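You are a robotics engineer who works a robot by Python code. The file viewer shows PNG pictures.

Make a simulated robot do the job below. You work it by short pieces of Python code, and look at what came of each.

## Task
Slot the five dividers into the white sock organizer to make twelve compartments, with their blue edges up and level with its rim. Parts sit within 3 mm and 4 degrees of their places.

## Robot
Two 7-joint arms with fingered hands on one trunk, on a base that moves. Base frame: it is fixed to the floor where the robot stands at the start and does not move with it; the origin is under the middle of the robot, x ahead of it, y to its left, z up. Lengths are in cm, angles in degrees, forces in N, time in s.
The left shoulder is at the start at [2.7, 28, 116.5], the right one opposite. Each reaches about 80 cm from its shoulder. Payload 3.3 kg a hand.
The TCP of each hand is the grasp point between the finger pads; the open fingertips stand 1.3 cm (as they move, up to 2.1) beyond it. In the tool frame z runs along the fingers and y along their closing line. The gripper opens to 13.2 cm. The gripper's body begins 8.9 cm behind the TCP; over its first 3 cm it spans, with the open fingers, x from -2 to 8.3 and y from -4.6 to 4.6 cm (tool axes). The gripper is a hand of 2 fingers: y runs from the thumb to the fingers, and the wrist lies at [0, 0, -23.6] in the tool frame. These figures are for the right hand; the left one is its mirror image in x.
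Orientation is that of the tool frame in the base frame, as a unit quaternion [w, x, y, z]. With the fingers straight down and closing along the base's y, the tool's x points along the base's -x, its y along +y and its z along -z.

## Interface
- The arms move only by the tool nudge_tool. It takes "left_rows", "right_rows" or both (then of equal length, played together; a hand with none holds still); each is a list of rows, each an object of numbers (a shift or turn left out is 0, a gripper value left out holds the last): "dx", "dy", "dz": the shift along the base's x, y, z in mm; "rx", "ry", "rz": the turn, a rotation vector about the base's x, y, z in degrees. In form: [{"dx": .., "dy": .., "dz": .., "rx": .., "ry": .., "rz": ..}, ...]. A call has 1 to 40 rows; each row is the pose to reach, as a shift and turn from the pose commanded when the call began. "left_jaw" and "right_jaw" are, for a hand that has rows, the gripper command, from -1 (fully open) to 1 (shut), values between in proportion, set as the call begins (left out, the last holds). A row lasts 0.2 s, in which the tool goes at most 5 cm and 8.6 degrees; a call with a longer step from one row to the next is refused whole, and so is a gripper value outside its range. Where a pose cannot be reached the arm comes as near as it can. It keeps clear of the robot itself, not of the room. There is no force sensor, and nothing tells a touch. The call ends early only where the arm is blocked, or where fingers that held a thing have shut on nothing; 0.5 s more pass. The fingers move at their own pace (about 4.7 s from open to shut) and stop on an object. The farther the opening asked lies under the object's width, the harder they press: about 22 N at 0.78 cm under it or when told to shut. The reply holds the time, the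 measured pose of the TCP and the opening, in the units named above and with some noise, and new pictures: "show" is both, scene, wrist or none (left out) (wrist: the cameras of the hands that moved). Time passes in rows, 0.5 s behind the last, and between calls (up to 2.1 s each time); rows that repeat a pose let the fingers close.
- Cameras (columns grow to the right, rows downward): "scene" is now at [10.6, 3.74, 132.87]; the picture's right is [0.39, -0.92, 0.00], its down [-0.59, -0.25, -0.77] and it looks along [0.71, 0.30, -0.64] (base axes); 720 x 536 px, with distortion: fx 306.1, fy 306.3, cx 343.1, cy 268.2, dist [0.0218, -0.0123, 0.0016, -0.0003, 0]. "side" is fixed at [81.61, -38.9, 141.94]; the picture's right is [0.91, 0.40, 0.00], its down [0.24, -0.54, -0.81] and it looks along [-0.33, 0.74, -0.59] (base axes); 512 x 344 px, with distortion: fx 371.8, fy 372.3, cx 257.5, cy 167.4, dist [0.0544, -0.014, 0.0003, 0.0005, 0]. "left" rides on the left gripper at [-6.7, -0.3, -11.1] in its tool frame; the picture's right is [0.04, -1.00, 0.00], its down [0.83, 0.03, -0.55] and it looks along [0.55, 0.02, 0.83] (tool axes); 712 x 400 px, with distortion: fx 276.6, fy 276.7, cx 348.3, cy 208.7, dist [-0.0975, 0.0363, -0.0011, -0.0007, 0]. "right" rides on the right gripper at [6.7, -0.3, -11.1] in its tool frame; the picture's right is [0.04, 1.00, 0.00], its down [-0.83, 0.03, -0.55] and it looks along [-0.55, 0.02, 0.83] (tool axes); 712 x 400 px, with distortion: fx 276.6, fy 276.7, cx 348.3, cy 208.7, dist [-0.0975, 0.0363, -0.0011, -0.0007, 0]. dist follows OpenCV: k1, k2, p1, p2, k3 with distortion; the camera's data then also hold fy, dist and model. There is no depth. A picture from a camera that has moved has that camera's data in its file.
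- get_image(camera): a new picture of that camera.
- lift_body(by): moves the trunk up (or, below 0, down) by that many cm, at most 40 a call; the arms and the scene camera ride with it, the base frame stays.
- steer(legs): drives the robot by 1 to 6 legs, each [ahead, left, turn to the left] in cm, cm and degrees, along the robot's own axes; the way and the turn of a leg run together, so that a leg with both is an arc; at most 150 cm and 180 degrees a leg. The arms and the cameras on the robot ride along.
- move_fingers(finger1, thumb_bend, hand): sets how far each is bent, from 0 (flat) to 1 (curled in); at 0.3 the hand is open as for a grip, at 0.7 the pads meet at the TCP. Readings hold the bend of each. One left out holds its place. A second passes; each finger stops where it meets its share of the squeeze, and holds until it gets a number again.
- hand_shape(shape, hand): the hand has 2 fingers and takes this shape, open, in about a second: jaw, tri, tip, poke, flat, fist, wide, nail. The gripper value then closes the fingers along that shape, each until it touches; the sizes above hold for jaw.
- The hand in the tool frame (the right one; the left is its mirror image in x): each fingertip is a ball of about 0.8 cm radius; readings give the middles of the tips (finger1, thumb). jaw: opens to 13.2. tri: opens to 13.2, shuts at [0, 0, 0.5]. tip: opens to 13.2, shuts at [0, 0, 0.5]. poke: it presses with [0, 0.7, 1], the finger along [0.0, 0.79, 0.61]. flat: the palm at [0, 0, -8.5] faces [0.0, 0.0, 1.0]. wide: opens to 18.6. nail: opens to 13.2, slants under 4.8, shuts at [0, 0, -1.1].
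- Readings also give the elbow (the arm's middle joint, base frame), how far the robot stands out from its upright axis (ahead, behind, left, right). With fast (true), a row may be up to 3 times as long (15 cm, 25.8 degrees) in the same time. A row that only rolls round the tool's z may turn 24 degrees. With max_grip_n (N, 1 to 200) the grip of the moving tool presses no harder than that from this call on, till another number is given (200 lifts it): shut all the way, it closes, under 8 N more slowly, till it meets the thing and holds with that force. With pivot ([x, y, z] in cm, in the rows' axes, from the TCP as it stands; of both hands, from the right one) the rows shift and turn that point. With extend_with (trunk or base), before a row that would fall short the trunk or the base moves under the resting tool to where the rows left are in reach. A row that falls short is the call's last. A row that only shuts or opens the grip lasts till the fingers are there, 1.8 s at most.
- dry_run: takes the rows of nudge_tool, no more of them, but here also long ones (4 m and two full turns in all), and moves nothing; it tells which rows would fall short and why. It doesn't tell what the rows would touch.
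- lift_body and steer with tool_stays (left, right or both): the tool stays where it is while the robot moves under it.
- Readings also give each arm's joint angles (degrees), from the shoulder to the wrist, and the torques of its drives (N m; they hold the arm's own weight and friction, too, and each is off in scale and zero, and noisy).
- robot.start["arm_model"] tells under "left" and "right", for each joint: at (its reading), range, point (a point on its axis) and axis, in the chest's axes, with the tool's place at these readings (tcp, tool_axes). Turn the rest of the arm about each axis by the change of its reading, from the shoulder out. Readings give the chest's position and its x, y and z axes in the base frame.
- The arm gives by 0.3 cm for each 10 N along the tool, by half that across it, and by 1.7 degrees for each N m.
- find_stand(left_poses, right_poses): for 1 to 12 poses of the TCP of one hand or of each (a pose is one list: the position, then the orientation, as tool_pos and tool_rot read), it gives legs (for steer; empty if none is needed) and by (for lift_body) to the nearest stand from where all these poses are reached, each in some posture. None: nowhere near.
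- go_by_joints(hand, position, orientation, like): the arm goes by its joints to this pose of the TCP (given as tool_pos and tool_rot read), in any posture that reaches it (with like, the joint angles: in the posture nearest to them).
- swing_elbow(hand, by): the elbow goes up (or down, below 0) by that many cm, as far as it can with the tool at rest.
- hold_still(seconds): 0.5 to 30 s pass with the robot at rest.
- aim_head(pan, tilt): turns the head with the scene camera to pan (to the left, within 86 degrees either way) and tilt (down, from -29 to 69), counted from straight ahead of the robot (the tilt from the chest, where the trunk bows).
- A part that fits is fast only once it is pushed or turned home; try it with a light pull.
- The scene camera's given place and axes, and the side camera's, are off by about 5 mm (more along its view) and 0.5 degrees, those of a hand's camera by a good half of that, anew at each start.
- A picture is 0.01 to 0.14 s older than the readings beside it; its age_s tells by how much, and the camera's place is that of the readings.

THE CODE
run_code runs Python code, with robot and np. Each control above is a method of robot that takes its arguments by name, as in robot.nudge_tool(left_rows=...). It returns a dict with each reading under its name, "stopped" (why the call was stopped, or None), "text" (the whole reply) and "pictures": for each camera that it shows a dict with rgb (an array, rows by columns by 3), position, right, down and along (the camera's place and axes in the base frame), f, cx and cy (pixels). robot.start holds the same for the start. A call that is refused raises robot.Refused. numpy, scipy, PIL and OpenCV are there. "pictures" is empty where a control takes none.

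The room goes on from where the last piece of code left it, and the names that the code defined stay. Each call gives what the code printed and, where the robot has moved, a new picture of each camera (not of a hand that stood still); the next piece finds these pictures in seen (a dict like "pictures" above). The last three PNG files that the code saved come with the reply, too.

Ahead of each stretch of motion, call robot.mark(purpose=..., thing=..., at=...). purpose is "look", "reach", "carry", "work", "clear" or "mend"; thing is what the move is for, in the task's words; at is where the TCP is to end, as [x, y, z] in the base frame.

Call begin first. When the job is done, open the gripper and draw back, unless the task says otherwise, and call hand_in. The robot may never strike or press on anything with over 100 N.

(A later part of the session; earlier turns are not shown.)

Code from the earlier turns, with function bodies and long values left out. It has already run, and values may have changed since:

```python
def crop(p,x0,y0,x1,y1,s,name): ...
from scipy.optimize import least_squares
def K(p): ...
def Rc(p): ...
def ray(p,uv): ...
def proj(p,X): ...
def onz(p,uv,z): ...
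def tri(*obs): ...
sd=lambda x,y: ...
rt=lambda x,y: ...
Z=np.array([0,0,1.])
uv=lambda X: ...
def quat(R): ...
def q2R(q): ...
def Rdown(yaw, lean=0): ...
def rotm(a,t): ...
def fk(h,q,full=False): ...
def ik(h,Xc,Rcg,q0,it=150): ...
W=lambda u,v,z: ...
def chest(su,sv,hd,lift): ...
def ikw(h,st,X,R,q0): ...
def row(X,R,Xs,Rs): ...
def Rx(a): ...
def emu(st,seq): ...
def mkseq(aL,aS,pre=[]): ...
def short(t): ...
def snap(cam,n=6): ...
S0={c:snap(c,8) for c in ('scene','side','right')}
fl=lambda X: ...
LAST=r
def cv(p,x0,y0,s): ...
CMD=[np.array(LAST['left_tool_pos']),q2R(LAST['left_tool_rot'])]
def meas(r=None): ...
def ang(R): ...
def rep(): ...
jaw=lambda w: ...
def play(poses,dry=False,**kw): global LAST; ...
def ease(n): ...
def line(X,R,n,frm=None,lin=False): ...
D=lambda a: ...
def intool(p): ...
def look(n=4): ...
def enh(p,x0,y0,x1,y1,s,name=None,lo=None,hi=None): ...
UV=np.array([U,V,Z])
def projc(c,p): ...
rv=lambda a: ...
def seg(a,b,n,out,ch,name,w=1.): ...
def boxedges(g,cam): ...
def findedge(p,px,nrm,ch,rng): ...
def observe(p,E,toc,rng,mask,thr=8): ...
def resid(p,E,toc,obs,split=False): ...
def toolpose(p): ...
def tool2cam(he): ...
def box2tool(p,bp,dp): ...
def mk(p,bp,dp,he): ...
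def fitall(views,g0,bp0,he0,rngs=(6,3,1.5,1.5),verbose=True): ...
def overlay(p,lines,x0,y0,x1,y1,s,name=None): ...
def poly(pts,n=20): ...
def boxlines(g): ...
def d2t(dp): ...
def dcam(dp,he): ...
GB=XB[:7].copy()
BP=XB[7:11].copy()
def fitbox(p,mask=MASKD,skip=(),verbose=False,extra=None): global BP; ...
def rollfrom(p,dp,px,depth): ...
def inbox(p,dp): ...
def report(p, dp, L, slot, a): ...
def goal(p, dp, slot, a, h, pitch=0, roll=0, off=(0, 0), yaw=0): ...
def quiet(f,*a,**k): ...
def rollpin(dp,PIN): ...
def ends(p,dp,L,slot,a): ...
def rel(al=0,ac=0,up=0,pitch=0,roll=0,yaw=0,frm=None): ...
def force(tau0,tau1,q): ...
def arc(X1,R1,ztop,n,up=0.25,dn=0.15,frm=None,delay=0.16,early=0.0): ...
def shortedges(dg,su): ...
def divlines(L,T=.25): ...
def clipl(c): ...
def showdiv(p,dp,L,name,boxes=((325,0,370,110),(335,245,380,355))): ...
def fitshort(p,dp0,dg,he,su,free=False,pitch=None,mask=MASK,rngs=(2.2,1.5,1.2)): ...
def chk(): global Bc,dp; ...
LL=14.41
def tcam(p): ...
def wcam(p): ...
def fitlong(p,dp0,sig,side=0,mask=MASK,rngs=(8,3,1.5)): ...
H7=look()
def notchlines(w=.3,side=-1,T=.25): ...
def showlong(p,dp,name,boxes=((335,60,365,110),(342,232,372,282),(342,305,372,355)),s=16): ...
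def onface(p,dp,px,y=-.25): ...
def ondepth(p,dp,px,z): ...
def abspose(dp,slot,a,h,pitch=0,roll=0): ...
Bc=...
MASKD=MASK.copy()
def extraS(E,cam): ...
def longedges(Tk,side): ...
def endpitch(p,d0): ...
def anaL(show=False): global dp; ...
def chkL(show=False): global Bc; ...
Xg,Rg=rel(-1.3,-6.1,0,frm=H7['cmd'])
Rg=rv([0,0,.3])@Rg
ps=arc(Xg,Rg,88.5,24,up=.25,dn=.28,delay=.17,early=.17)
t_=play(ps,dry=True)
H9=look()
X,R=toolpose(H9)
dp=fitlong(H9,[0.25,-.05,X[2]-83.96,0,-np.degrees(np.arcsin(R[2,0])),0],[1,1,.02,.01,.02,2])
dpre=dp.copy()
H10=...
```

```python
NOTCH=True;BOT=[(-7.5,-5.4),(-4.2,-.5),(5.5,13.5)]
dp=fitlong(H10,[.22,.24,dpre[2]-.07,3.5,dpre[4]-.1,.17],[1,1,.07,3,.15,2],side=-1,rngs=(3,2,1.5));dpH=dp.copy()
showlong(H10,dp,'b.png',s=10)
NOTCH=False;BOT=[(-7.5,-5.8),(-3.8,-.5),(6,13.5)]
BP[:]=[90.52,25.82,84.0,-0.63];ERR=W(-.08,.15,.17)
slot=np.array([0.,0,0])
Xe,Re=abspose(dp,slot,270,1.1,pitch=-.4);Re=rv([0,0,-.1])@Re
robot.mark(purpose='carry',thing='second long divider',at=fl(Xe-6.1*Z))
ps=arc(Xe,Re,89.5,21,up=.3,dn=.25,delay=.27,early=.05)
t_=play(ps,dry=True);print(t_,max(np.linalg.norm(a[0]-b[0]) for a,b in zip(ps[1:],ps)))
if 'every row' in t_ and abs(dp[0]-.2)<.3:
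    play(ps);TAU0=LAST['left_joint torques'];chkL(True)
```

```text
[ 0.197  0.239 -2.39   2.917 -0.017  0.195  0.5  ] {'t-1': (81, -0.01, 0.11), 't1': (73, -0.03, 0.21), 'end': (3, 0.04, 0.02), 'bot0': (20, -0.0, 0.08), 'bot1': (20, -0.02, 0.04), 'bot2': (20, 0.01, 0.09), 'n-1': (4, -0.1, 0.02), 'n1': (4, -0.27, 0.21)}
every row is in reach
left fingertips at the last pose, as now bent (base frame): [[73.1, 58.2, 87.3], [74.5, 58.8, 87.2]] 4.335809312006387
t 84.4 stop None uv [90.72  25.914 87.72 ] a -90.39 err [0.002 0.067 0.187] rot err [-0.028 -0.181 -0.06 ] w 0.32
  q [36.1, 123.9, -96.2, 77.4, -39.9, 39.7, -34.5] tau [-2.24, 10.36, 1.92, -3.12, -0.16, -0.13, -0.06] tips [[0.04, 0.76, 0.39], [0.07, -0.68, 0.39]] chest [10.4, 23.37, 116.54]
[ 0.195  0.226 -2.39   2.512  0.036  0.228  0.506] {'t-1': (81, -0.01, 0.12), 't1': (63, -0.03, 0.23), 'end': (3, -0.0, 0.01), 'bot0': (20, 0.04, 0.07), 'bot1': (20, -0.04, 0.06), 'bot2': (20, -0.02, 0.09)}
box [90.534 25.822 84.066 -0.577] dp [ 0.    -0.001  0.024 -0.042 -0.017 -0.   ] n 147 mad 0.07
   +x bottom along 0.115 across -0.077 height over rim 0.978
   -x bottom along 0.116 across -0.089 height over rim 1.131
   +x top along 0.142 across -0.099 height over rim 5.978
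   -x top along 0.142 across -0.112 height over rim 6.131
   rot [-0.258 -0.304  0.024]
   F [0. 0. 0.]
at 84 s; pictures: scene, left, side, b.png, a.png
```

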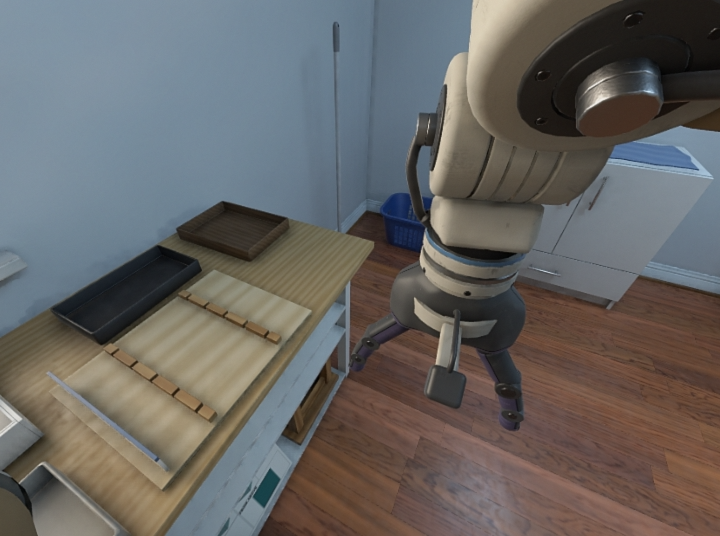

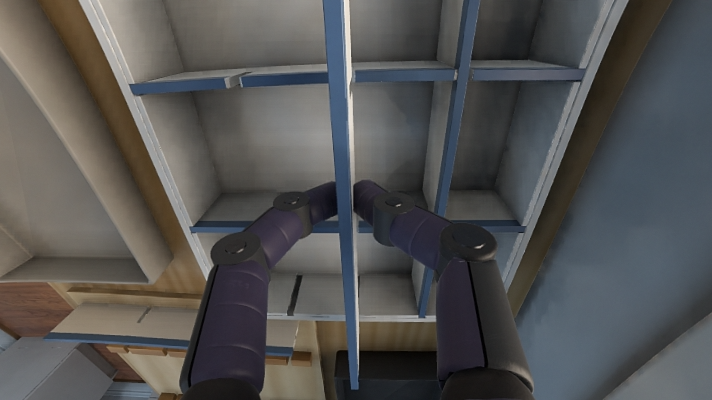

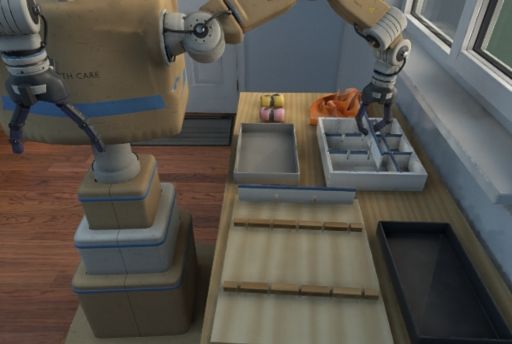

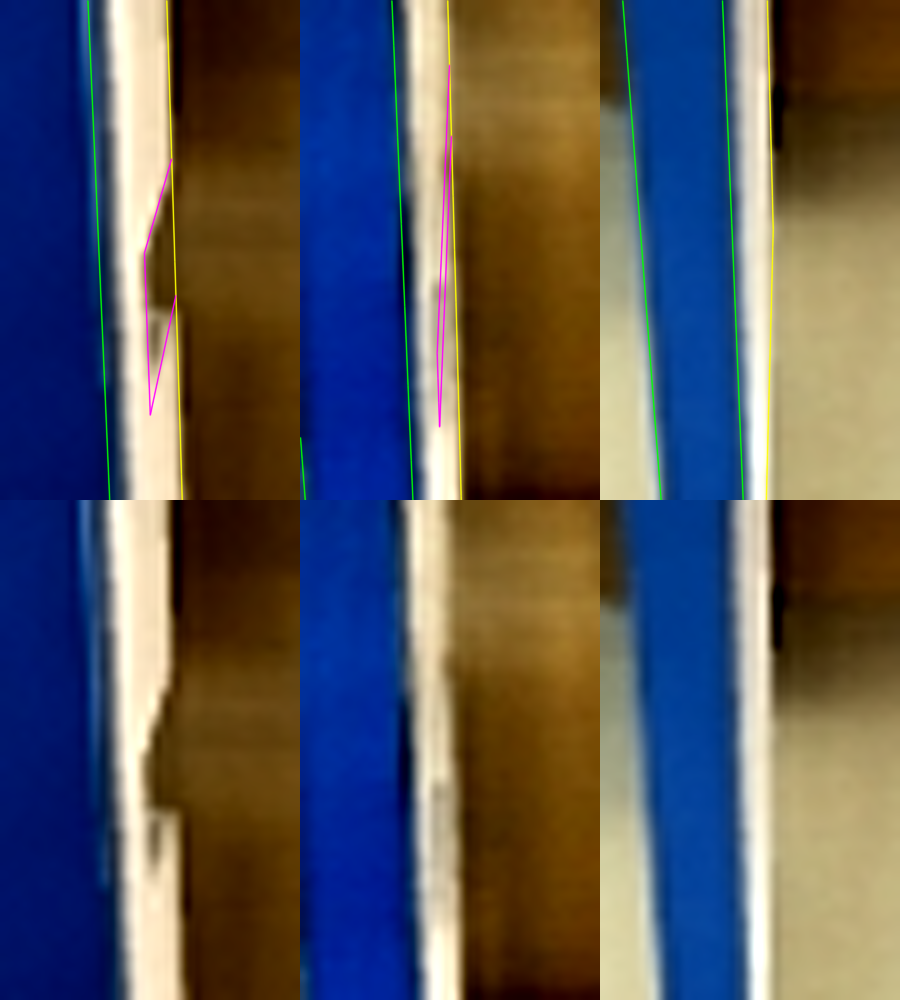

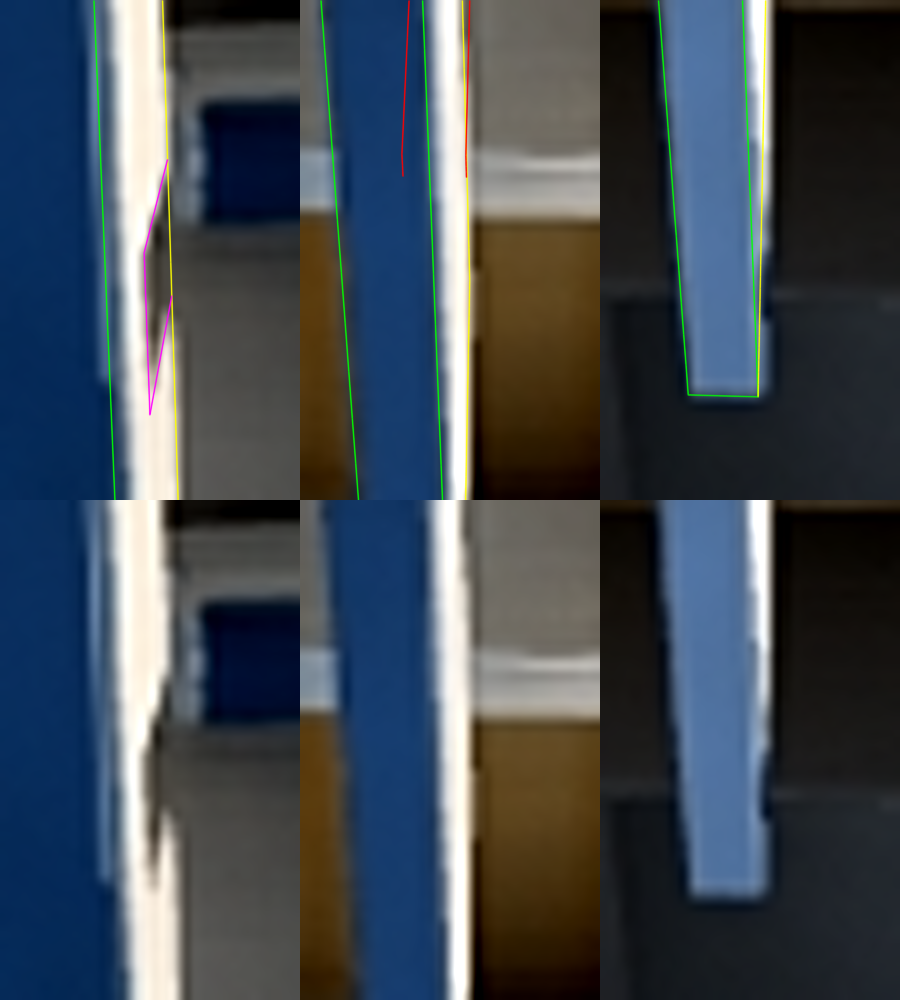

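```python
play([rel(-.1,.08,-.3),rel(-.11,.09,-.65),rel(-.11,.09,-.9)])
chkL()
```

```text
t 85.3 stop None uv [90.437 26.118 86.72 ] a -90.39 err [-0.193  0.16   0.087] rot err [-0.028 -0.181 -0.06 ] w 0.32
  q [37.5, 123.3, -97.9, 77.8, -39.1, 38.6, -34.2] tau [-2.02, 10.09, 1.71, -3.0, -0.14, -0.12, -0.06] tips [[0.04, 0.76, 0.39], [0.07, -0.68, 0.39]] chest [10.4, 23.37, 116.54]
[ 0.194  0.225 -2.39   2.516  0.043  0.219  0.505] {'t-1': (81, -0.01, 0.12), 't1': (62, -0.02, 0.17), 'end': (3, 0.01, 0.03), 'bot0': (20, 0.06, 0.07), 'bot1': (20, -0.04, 0.06), 'bot2': (20, -0.04, 0.07)}
box [90.468 25.925 83.958 -0.556] dp [ 0.001  0.    -0.015 -0.014 -0.003  0.001] n 147 mad 0.07
   +x bottom along -0.103 across 0.107 height over rim 0.105
   -x bottom along -0.102 across 0.109 height over rim 0.275
   +x top along -0.073 across 0.087 height over rim 5.105
   -x top along -0.073 across 0.088 height over rim 5.275
   rot [-0.236 -0.338 -0.003]
   F [ 0.017  0.052 -0.934]
at 85 s; pictures: scene, left, side
```

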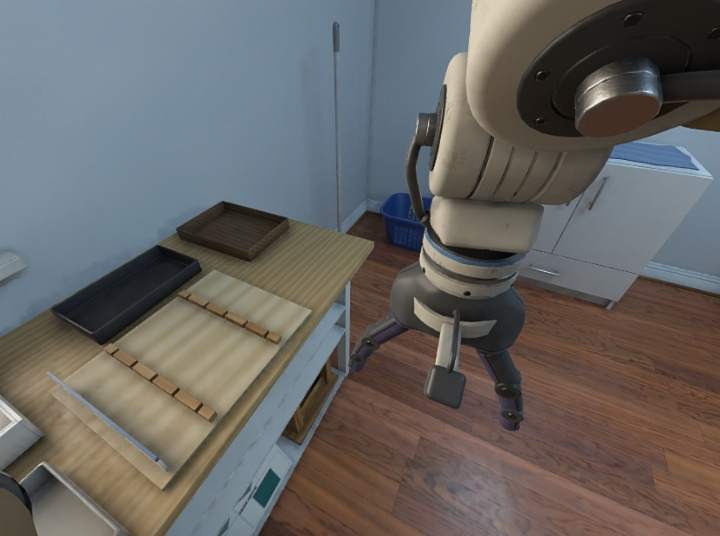

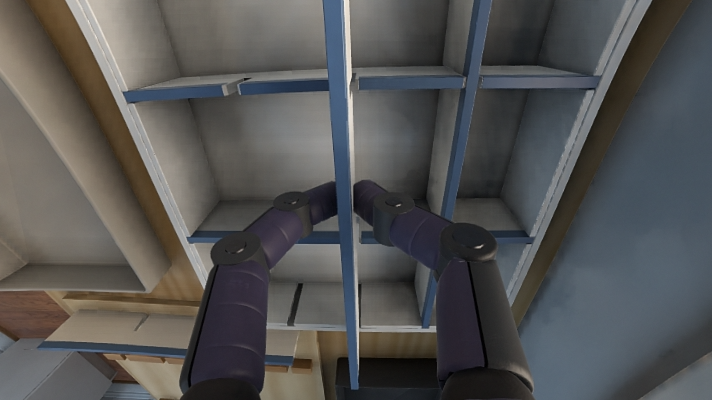

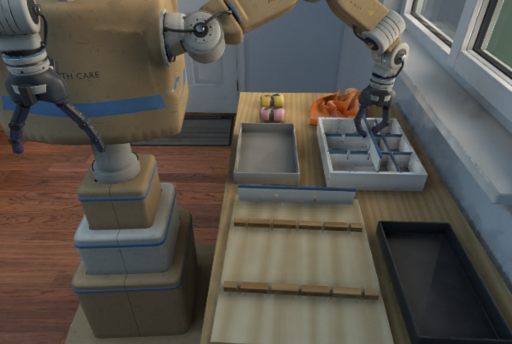

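```python
play([rel(.08,-.07,-.08),rel(.08,-.07,-.2)])
chkL()
e=ends(Bc,dp,LL,slot,270)
if max(abs(e[0][1]-.015),abs(e[1][1]-.015))<.05 and abs(e[0][0])<.06:
    robot.mark(purpose='work',thing='second long divider',at=fl(CMD[0]-5*Z))
    play([rel(0,0,-.3),rel(0,0,-.6),rel(0,0,-1.0)]);chkL()
```

```text
t 85.9 stop None uv [90.618 26.033 86.57 ] a -90.39 err [-0.081  0.155  0.137] rot err [-0.028 -0.181 -0.06 ] w 0.32
  q [37.6, 123.0, -98.1, 77.6, -39.0, 38.4, -34.1] tau [-1.8, 10.13, 1.24, -2.94, -0.08, -0.14, -0.07] tips [[0.04, 0.76, 0.39], [0.07, -0.68, 0.39]] chest [10.41, 23.37, 116.54]
[ 0.195  0.225 -2.391  2.511  0.031  0.217  0.505] {'t-1': (81, -0.01, 0.12), 't1': (61, -0.01, 0.12), 'end': (3, -0.01, 0.02), 'bot0': (20, 0.05, 0.06), 'bot1': (20, -0.05, 0.06), 'bot2': (20, -0.04, 0.05)}
box [90.49  25.819 84.027 -0.613] dp [ 0.    -0.001  0.01  -0.017 -0.04  -0.002] n 146 mad 0.07
   +x bottom along -0.033 across 0.041 height over rim -0.115
   -x bottom along -0.032 across 0.050 height over rim 0.065
   +x top along -0.001 across 0.023 height over rim 4.885
   -x top along -0.001 across 0.032 height over rim 5.065
   rot [-0.204 -0.358 -0.018]
   F [-0.002  0.483 -1.483]
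t 87.6 stop None uv [90.61  26.014 85.42 ] a -90.30 err [-0.089  0.137 -0.013] rot err [ 0.134 -0.211  0.031] w 0.32
  q [38.7, 121.6, -99.4, 77.2, -38.2, 37.4, -33.6] tau [-0.84, 8.89, 3.4, -2.21, 0.78, 0.73, -0.03] tips [[0.04, 0.76, 0.39], [0.07, -0.68, 0.39]] chest [10.38, 23.42, 116.54]
[ 0.132  0.233 -2.389  2.699  1.455  0.261  0.507] {'t-1': (81, 0.0, 0.11), 't1': (63, -0.01, 0.15), 'end': (3, -0.0, 0.01), 'bot0': (20, 0.07, 0.07), 'bot1': (20, -0.04, 0.06), 'bot2': (20, -0.07, 0.07)}
box [90.427 25.807 83.974 -0.562] dp [-0.    -0.    -0.009  0.05  -0.037 -0.002] n 150 mad 0.07
   +x bottom along 0.100 across -0.011 height over rim -0.832
   -x bottom along 0.104 across 0.028 height over rim -1.318
   +x top along 0.016 across -0.013 height over rim 4.167
   -x top along 0.020 across 0.026 height over rim 3.681
   rot [-0.024  0.966 -0.078]
   F [-0.85  -4.133 -0.51 ]
at 88 s; pictures: scene, left, side
```

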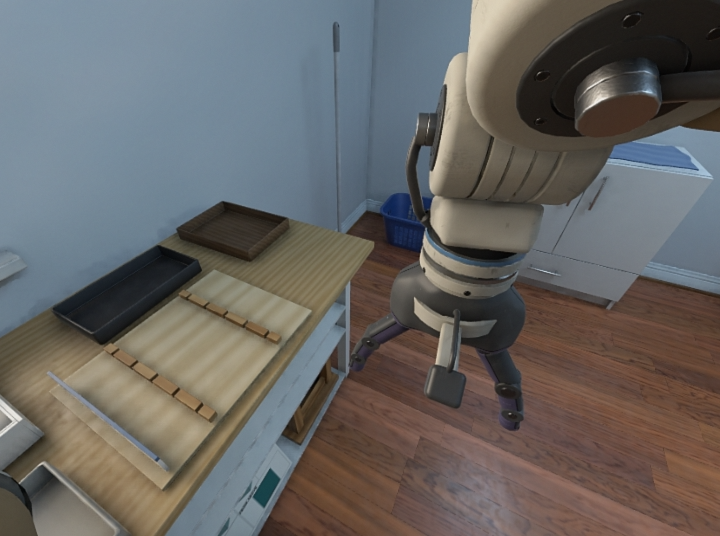

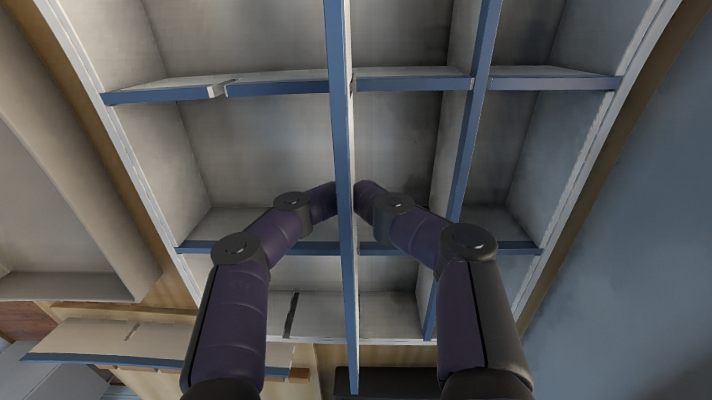

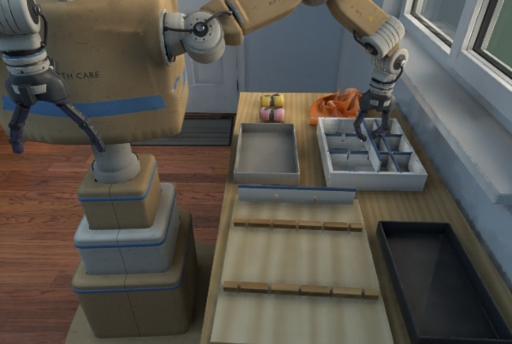

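```python
play([rel(-.12,0,-.1),rel(-.13,0,-.5),rel(-.13,0,-1.0),rel(-.13,0,-1.5),rel(-.13,0,-1.9)]);chkL()
```

```text
t 89.0 stop None uv [90.549 25.996 84.2  ] a -90.23 err [-0.151 -0.011  0.667] rot err [-0.119 -0.245  0.101] w 0.44
  q [40.6, 119.8, -102.3, 75.6, -36.5, 36.9, -33.3] tau [-0.68, 4.47, 0.48, 0.12, 0.28, -0.12, -0.07] tips [[0.04, 0.76, 0.39], [-0.05, -0.73, 0.36]] chest [10.28, 23.41, 116.61]
[ 0.045  0.264 -2.39   2.423  3.457  0.491  0.523] {'t-1': (82, 0.01, 0.08), 't1': (60, -0.01, 0.14), 'bot0': (20, 0.03, 0.07), 'bot1': (20, -0.03, 0.07), 'bot2': (20, -0.08, 0.21)}
box [90.43  25.792 83.97  -0.509] dp [-0.    -0.    -0.011  0.07   0.013  0.001] n 152 mad 0.07
   +x bottom along 0.098 across 0.022 height over rim -1.474
   -x bottom along 0.143 across -0.012 height over rim -3.079
   +x top along -0.180 across 0.007 height over rim 3.518
   -x top along -0.136 across -0.027 height over rim 1.913
   rot [-0.169  3.192  0.072]
   F [ -0.889  -0.866 -16.306]
at 89 s; pictures: scene, left, side
```

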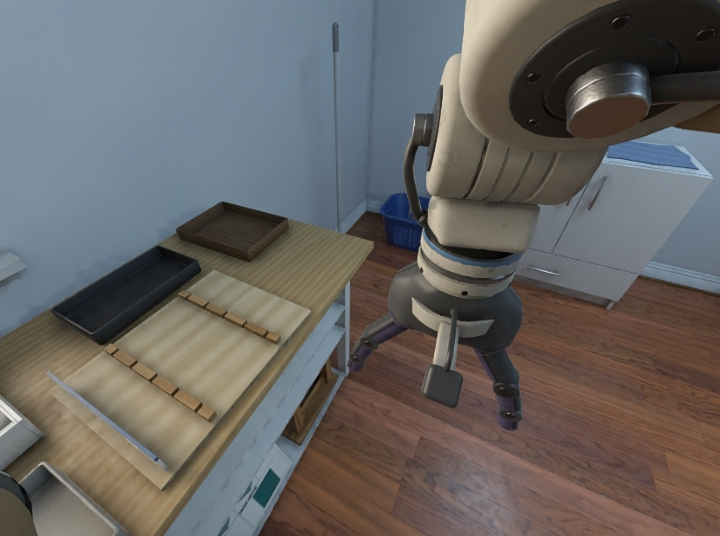

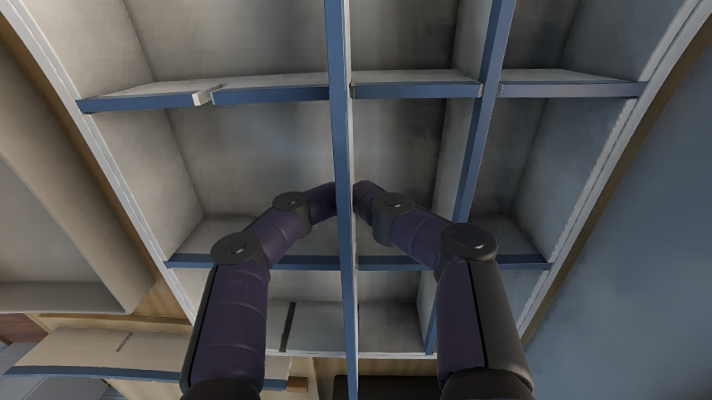

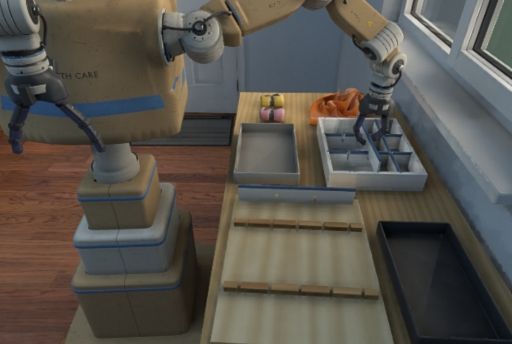

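```python
robot.mark(purpose='mend',thing='second long divider',at=fl(CMD[0]+1.1*Z))
play([rel(-.03,0,.6),rel(-.08,0,1.1,pitch=-.3)]);chkL(True)
```

```text
t 89.7 stop None uv [90.582 26.025 84.47 ] a -90.41 err [-0.117 -0.047 -0.162] rot err [ 0.086  0.234 -0.053] w 0.33
  q [39.4, 120.2, -101.0, 76.2, -37.4, 37.2, -33.4] tau [-2.7, 11.67, 2.33, -3.97, -0.32, 0.04, -0.02] tips [[0.04, 0.76, 0.39], [0.01, -0.72, 0.38]] chest [10.47, 23.58, 116.58]
[ 0.047  0.25  -2.39   2.866  3.411  0.433  0.51 ] {'t-1': (82, 0.0, 0.09), 't1': (58, 0.02, 0.12), 'bot0': (20, 0.07, 0.07), 'bot1': (20, -0.04, 0.07), 'bot2': (18, -0.11, 0.19)}
box [90.41  25.825 83.983 -0.556] dp [-0.    -0.001 -0.006  0.002  0.009  0.001] n 154 mad 0.07
   +x bottom along 0.081 across 0.033 height over rim -1.459
   -x bottom along 0.113 across -0.023 height over rim -2.799
   +x top along -0.151 across 0.010 height over rim 3.535
   -x top along -0.120 across -0.046 height over rim 2.195
   rot [-0.26   2.664  0.117]
   F [0.098 0.113 3.982]
at 90 s; pictures: scene, side, a.png
```

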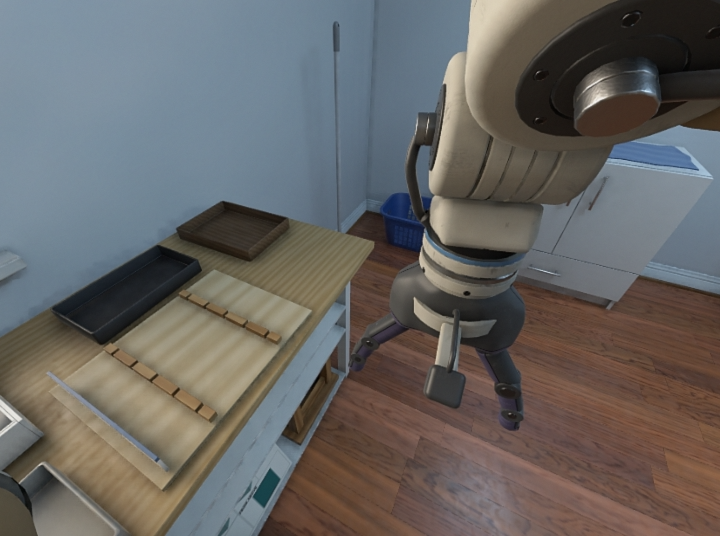

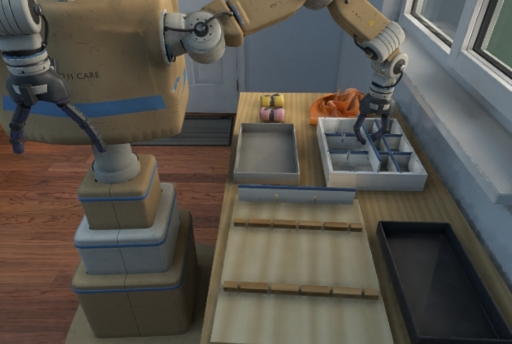

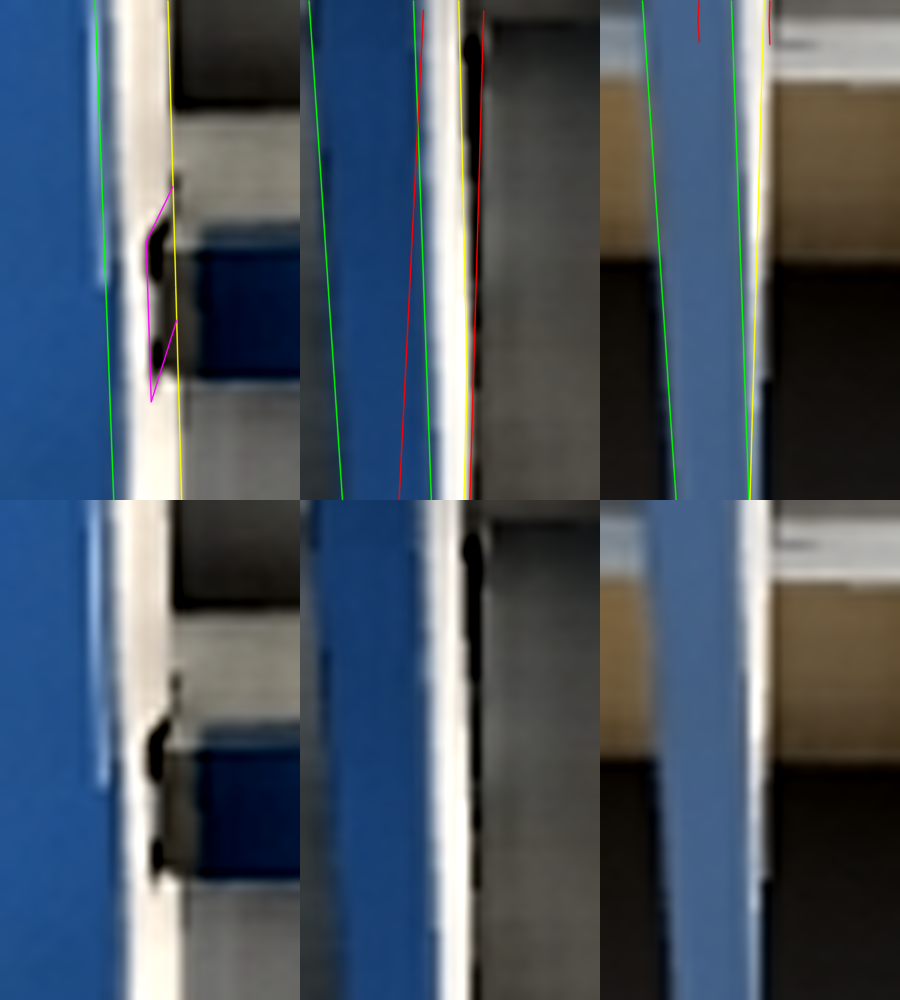

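```python
s=snap('side',6)
def side_fit(s):
    cam=uv(s['position'])-BP[:3];a,b=GB[:2]
    E=[seg((a,-b+1,0),(a,b-1,0),30,(1,0,0),2,'f'),seg((2,b,0),(a-1,b,0),12,(0,1,0),2,'l'),seg((-a+1,b,0),(-2,b,0),12,(0,1,0),2,'l2'),seg((-a+1,-b,-5.5),(a-1,-b,-5.5),20,(0,0,-1),2,'rb'),seg((-a,-b+1,-5.5),(-a,b-4,-5.5),20,(0,0,-1),2,'nb'),seg((a,-b,-.7),(a,-b,-4.8),6,(1,0,0),2,'c')]
    def m(x):
        Rb=UV.T@rv([0,0,x[3]]);return lambda Q:(Q@Rb.T+W(*x[:3])-s['position'])@Rc(s).T
    x=np.array([89.85,25.8,84.1,-.3]);x0=x.copy()
    for rng in (3,2,1.5):
        O=observe(s,E,m(x),rng,None,4)
        x=least_squares(lambda x:np.r_[resid(s,E,m(x),O)/.3,(x-x0)/[1,1,.2,1]],x,loss='soft_l1').x
    print('side box',x,{k:(len(v),round(float(np.median(v)),2)) for k,v in resid(s,E,m(x),O,True).items()});return m(x)
fs0=side_fit(S0['side']);fs=side_fit(s)
ls=[(projc(fs(l),s),(255,0,0)) for l in boxlines(GB)[:1]]
for h_ in (0,1,2,3,4):
    for e_ in (-1,1):ls.append((projc(fs(np.array([[-.8,e_*LL,h_],[-.4,e_*LL,h_]])),s),(255,255,0)));ls.append((projc(fs(np.array([[.8,e_*LL,h_],[.4,e_*LL,h_]])),s),(255,255,0)))
overlay(s,ls,310,100,435,195,11,'a.png');enh(Bc,335,230,375,400,7,'b.png');
```

```text
side box [89.608 25.314 84.417 -0.223] {'f': (30, -0.06), 'l': (12, 0.16), 'l2': (12, 0.16), 'rb': (19, 0.17), 'nb': (20, -0.16), 'c': (6, -0.17)}
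side box [89.575 25.227 84.465 -0.179] {'f': (30, -0.03), 'l': (12, 0.1), 'l2': (12, 0.13), 'rb': (15, 0.11), 'nb': (20, -0.09), 'c': (6, -0.11)}
at 90 s; pictures: a.png, b.png
```

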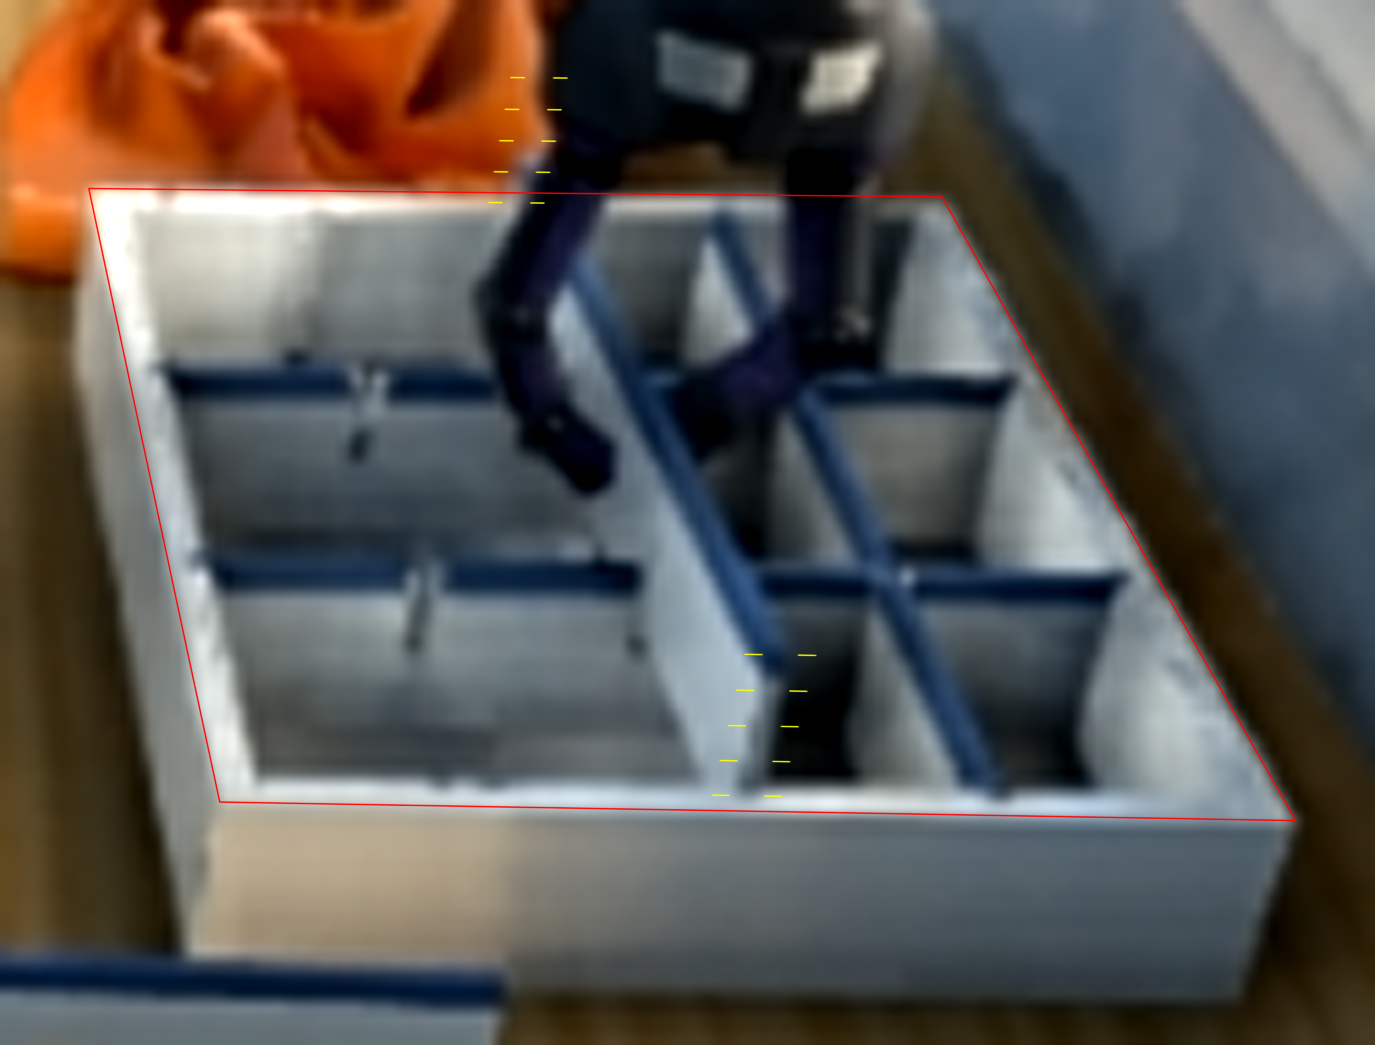

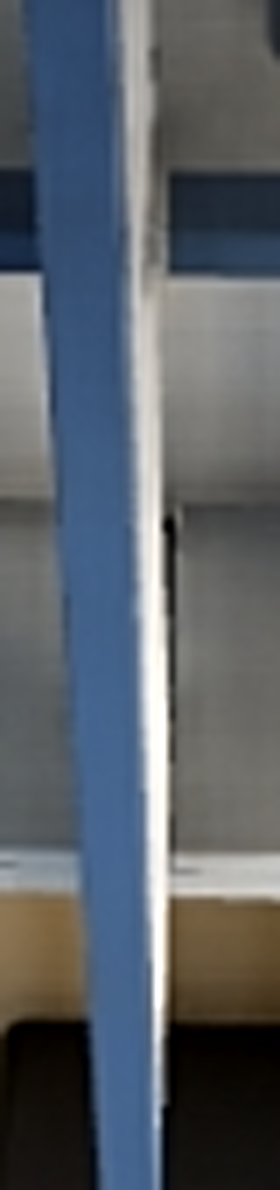

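```python
play([rel(0,0,.15),rel(0,0,.3)]);chkL(True)
s=snap('side',6);fs=side_fit(s)
```

```text
t 90.4 stop None uv [90.53  26.188 84.81 ] a -90.31 err [-0.17   0.115 -0.122] rot err [0.089 0.235 0.042] w 0.32
  q [39.1, 120.8, -100.6, 76.7, -37.6, 37.2, -33.4] tau [-2.88, 11.69, 1.89, -4.56, -0.1, 0.12, -0.12] tips [[0.04, 0.76, 0.39], [0.01, -0.72, 0.38]] chest [10.48, 23.59, 116.6]
[ 0.053  0.194 -2.39   1.845  3.282  0.509  0.511] {'t-1': (82, 0.02, 0.13), 't1': (59, -0.01, 0.14), 'bot0': (20, 0.08, 0.07), 'bot1': (20, -0.06, 0.06), 'bot2': (20, -0.06, 0.13)}
box [90.421 25.857 84.039 -1.037] dp [ 0.001 -0.002  0.014  0.064  0.054 -0.002] n 111 mad 0.13
   +x bottom along -0.018 across -0.038 height over rim -1.188
   -x bottom along 0.012 across 0.159 height over rim -2.495
   +x top along -0.246 across -0.140 height over rim 3.806
   -x top along -0.215 across 0.057 height over rim 2.499
   rot [-1.184  2.604 -0.364]
   F [1.162 0.877 3.023]
side box [89.485 25.318 84.748 -0.673] {'f': (30, 0.12), 'l': (11, 0.0), 'l2': (12, -0.68), 'rb': (20, -0.03), 'nb': (20, 0.1), 'c': (6, -0.44)}
at 91 s; pictures: scene, left, side, a.png
```

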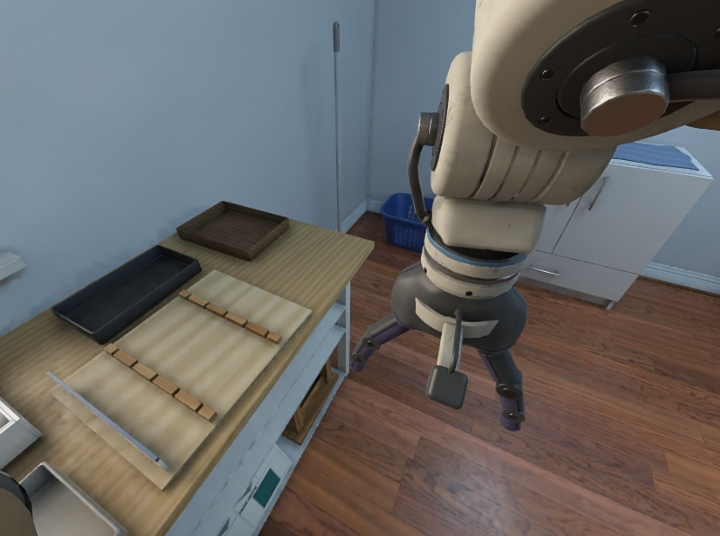

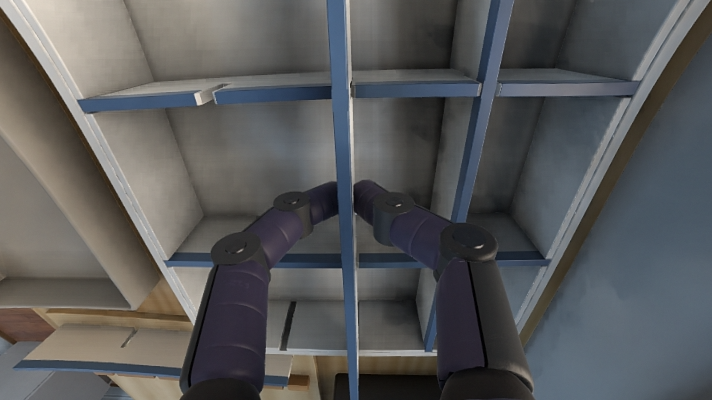

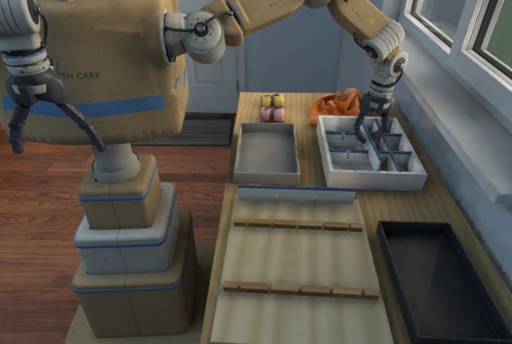

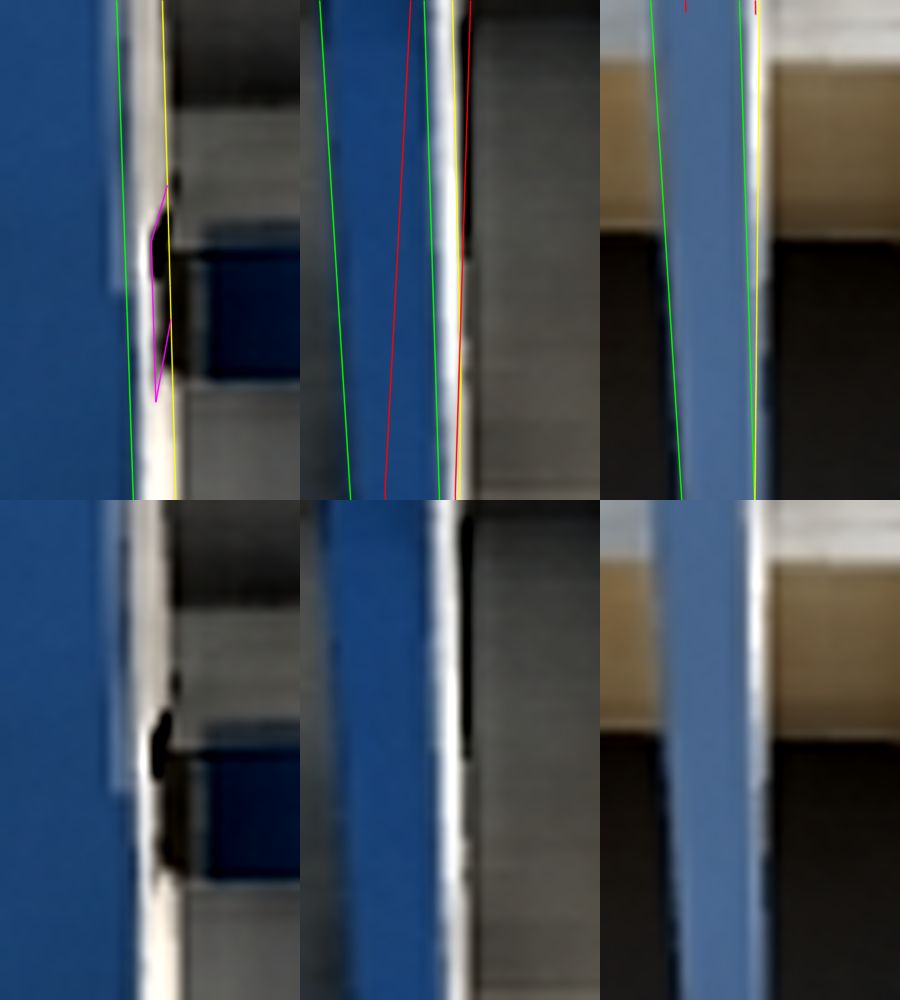

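```python
play([rel(0,0,-.3),rel(0,0,-.6)])
play([(CMD[0].copy(),CMD[1])],left_jaw=jaw(2.2))
Xg,Rg=rel(10,0,1.2,pitch=4)
robot.mark(purpose='mend',thing='second long divider',at=fl(Xg))
play(arc(Xg,Rg,86.2,8,up=.35,dn=.3,delay=.05))
Bc=look();fitbox(Bc,mask=MASKD,extra=extraS,verbose=True)
def sideview(u0=0,name='a.png'):
    s=snap('side',6);fs=side_fit(s)
    ls=[(projc(fs(l),s),(255,0,0)) for l in boxlines(GB)[:1]]
    for h_ in (0,1,2,3,4):
        for e_ in (-1,1):
            for k in (-1,1):ls.append((projc(fs(np.array([[u0+k*.9,e_*LL,h_],[u0+k*.5,e_*LL,h_]])),s),(255,255,0)))
    overlay(s,ls,310,100,435,195,10,name)
sideview()
```

```text
t 91.2 stop None uv [90.596 26.085 84.49 ] a -90.41 err [-0.104  0.012  0.158] rot err [ 0.086  0.234 -0.053] w 0.32
  q [39.5, 120.0, -101.3, 76.0, -37.2, 37.2, -33.3] tau [-2.61, 11.19, 1.5, -4.97, 0.07, -0.41, -0.11] tips [[0.04, 0.76, 0.39], [0.01, -0.72, 0.38]] chest [10.38, 23.46, 116.59]
t 92.4 stop None uv [90.567 26.172 84.65 ] a -90.41 err [-0.133  0.1    0.318] rot err [ 0.15   0.138 -0.055] w 2.11
  q [39.3, 119.9, -101.1, 75.7, -37.3, 37.4, -33.4] tau [-1.98, 9.9, 1.34, -3.4, -0.13, -0.01, -0.09] tips [[0.03, 1.88, 0.5], [0.01, -1.94, 0.52]] chest [10.37, 23.46, 116.59]
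t 94.5 stop None uv [90.568 16.254 85.72 ] a -90.37 err [-0.072 -0.018  0.192] rot err [ 0.424  0.116 -0.232] w 2.24
  q [32.6, 117.0, -82.4, 78.4, -43.6, 35.3, -26.4] tau [-0.45, 10.39, 2.66, -3.21, -0.15, -0.09, -0.1] tips [[0.03, 1.88, 0.5], [0.04, -2.02, 0.52]] chest [10.38, 23.43, 116.59]
box [90.433 25.751 84.015 -0.548] dp [-0.001 -0.001  0.005  0.042 -0.029  0.003] n 77 mad 0.05
{'ou-1': (27, 0.01), 'ov-1': (14, -0.09), 'ou1': (25, 0.01), 'S-1t0': (2, -0.04), 'S-1t1': (3, -0.32), 'S-1a1': (2, 0.1), 'S-1t2': (1, -0.39), 'S-1b2': (2, -0.12), 'S-1t3': (1, 0.3)}
side box [89.578 25.305 84.462 -0.156] {'f': (24, 0.0), 'l': (5, 0.22), 'l2': (12, 0.13), 'rb': (19, 0.07), 'nb': (20, -0.09), 'c': (6, -0.25)}
at 94 s; pictures: scene, left, side, a.png
```

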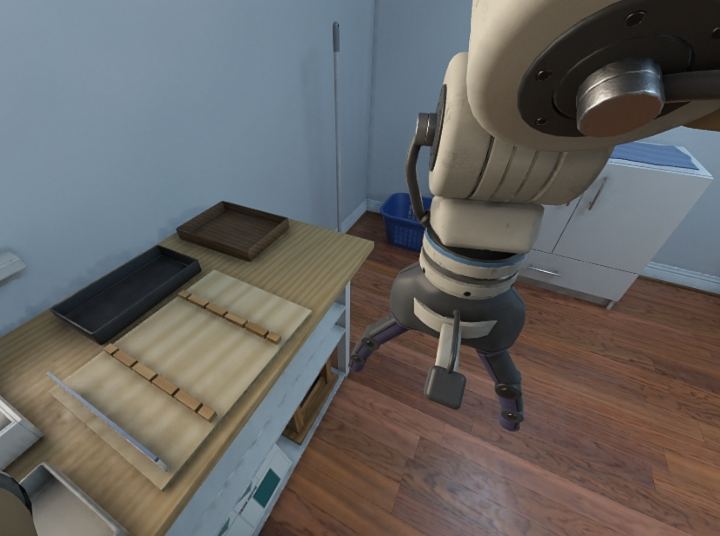

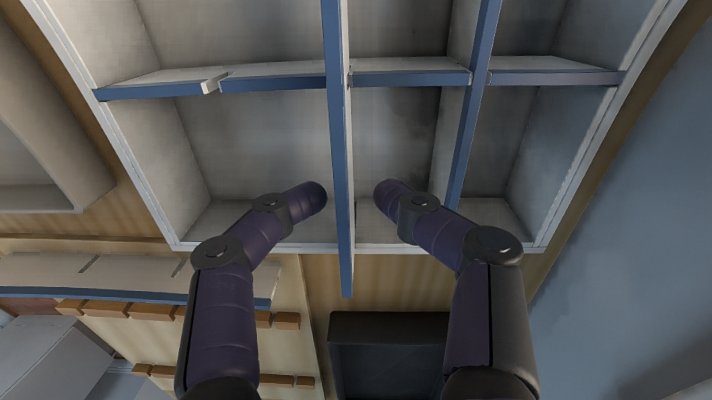

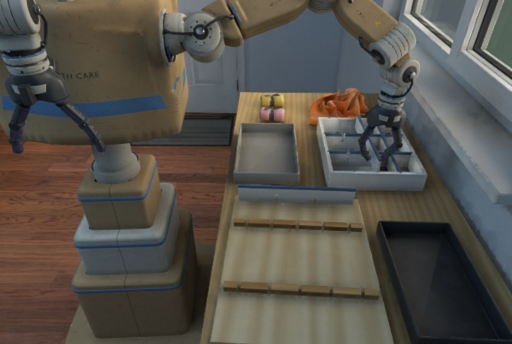

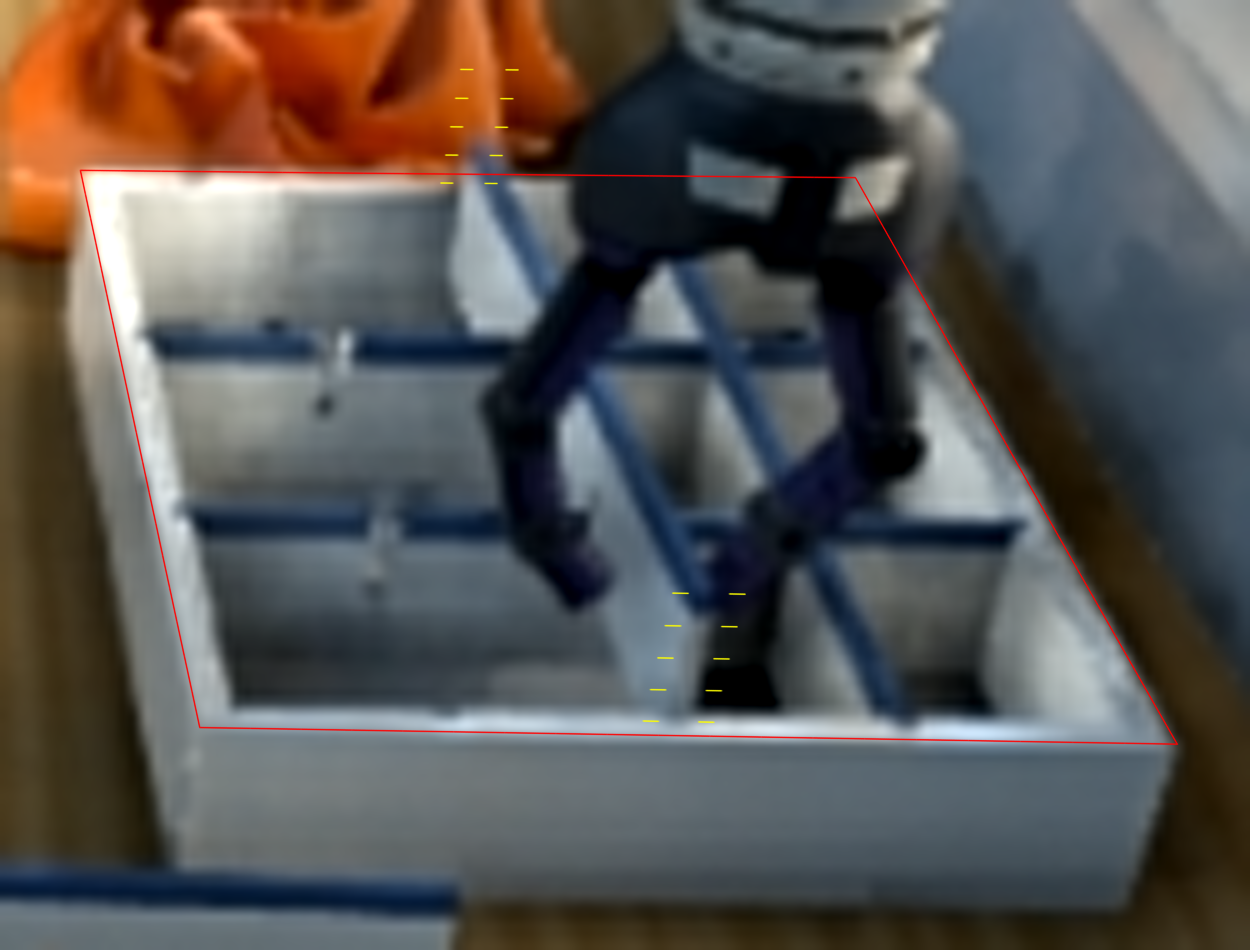

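```python
def relp(al=0,ac=0,up=0,pitch=0,roll=0,yaw=0,frm=None):
    X,R=frm or CMD;ex=R[:,0]*[1,1,0];ex/=np.linalg.norm(ex);ey=np.cross(-Z,ex)
    Rn=R@rv([roll,pitch,yaw]);b=np.array([0,0,.4])
    return X+al*ex+ac*ey+up*Z+R@b-Rn@b,Rn
TAU0=LAST['left_joint torques']
play([(CMD[0].copy(),CMD[1])],left_jaw=1)
play([relp(0.02,0,-.25,pitch=-.5),relp(0.04,0,-.5,pitch=-1),relp(0.05,0,-.8,pitch=-1.7)])
print(force(TAU0,LAST['left_joint torques'],LAST['left_joint angles']))
Bc=look();fitbox(Bc,mask=MASKD,extra=extraS);sideview()
```

```text
t 95.8 stop None uv [90.724 16.265 85.56 ] a -90.37 err [ 0.084 -0.006  0.032] rot err [ 0.424  0.116 -0.232] w 0.06
  q [32.6, 117.0, -82.4, 78.5, -43.6, 35.3, -26.4] tau [0.46, 11.69, 2.25, -3.34, 0.27, -0.55, -0.06] tips [[0.06, 0.87, 0.51], [0.02, -0.68, 0.41]] chest [10.39, 23.42, 116.59]
t 96.7 stop None uv [90.616 16.266 85.29 ] a -90.34 err [-0.024  0.057  0.562] rot err [-0.095 -0.192 -0.106] w 0.2
  q [31.2, 116.0, -81.2, 77.7, -44.4, 34.6, -26.2] tau [-0.65, 5.99, 0.58, -1.51, 0.06, -0.77, -0.05] tips [[-0.05, 0.82, 0.56], [0.02, -0.61, 0.43]] chest [10.14, 23.32, 116.57]
[  1.016   0.4   -12.872]
box [90.464 25.779 83.952 -0.61 ] dp [ 0.     0.    -0.017 -0.034  0.066  0.003] n 86 mad 0.06
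side box [89.571 25.27  84.476 -0.199] {'f': (25, 0.01), 'l': (7, 0.17), 'l2': (12, 0.12), 'rb': (18, 0.07), 'nb': (20, -0.09), 'c': (6, -0.23)}
at 97 s; pictures: scene, left, side, a.png
```

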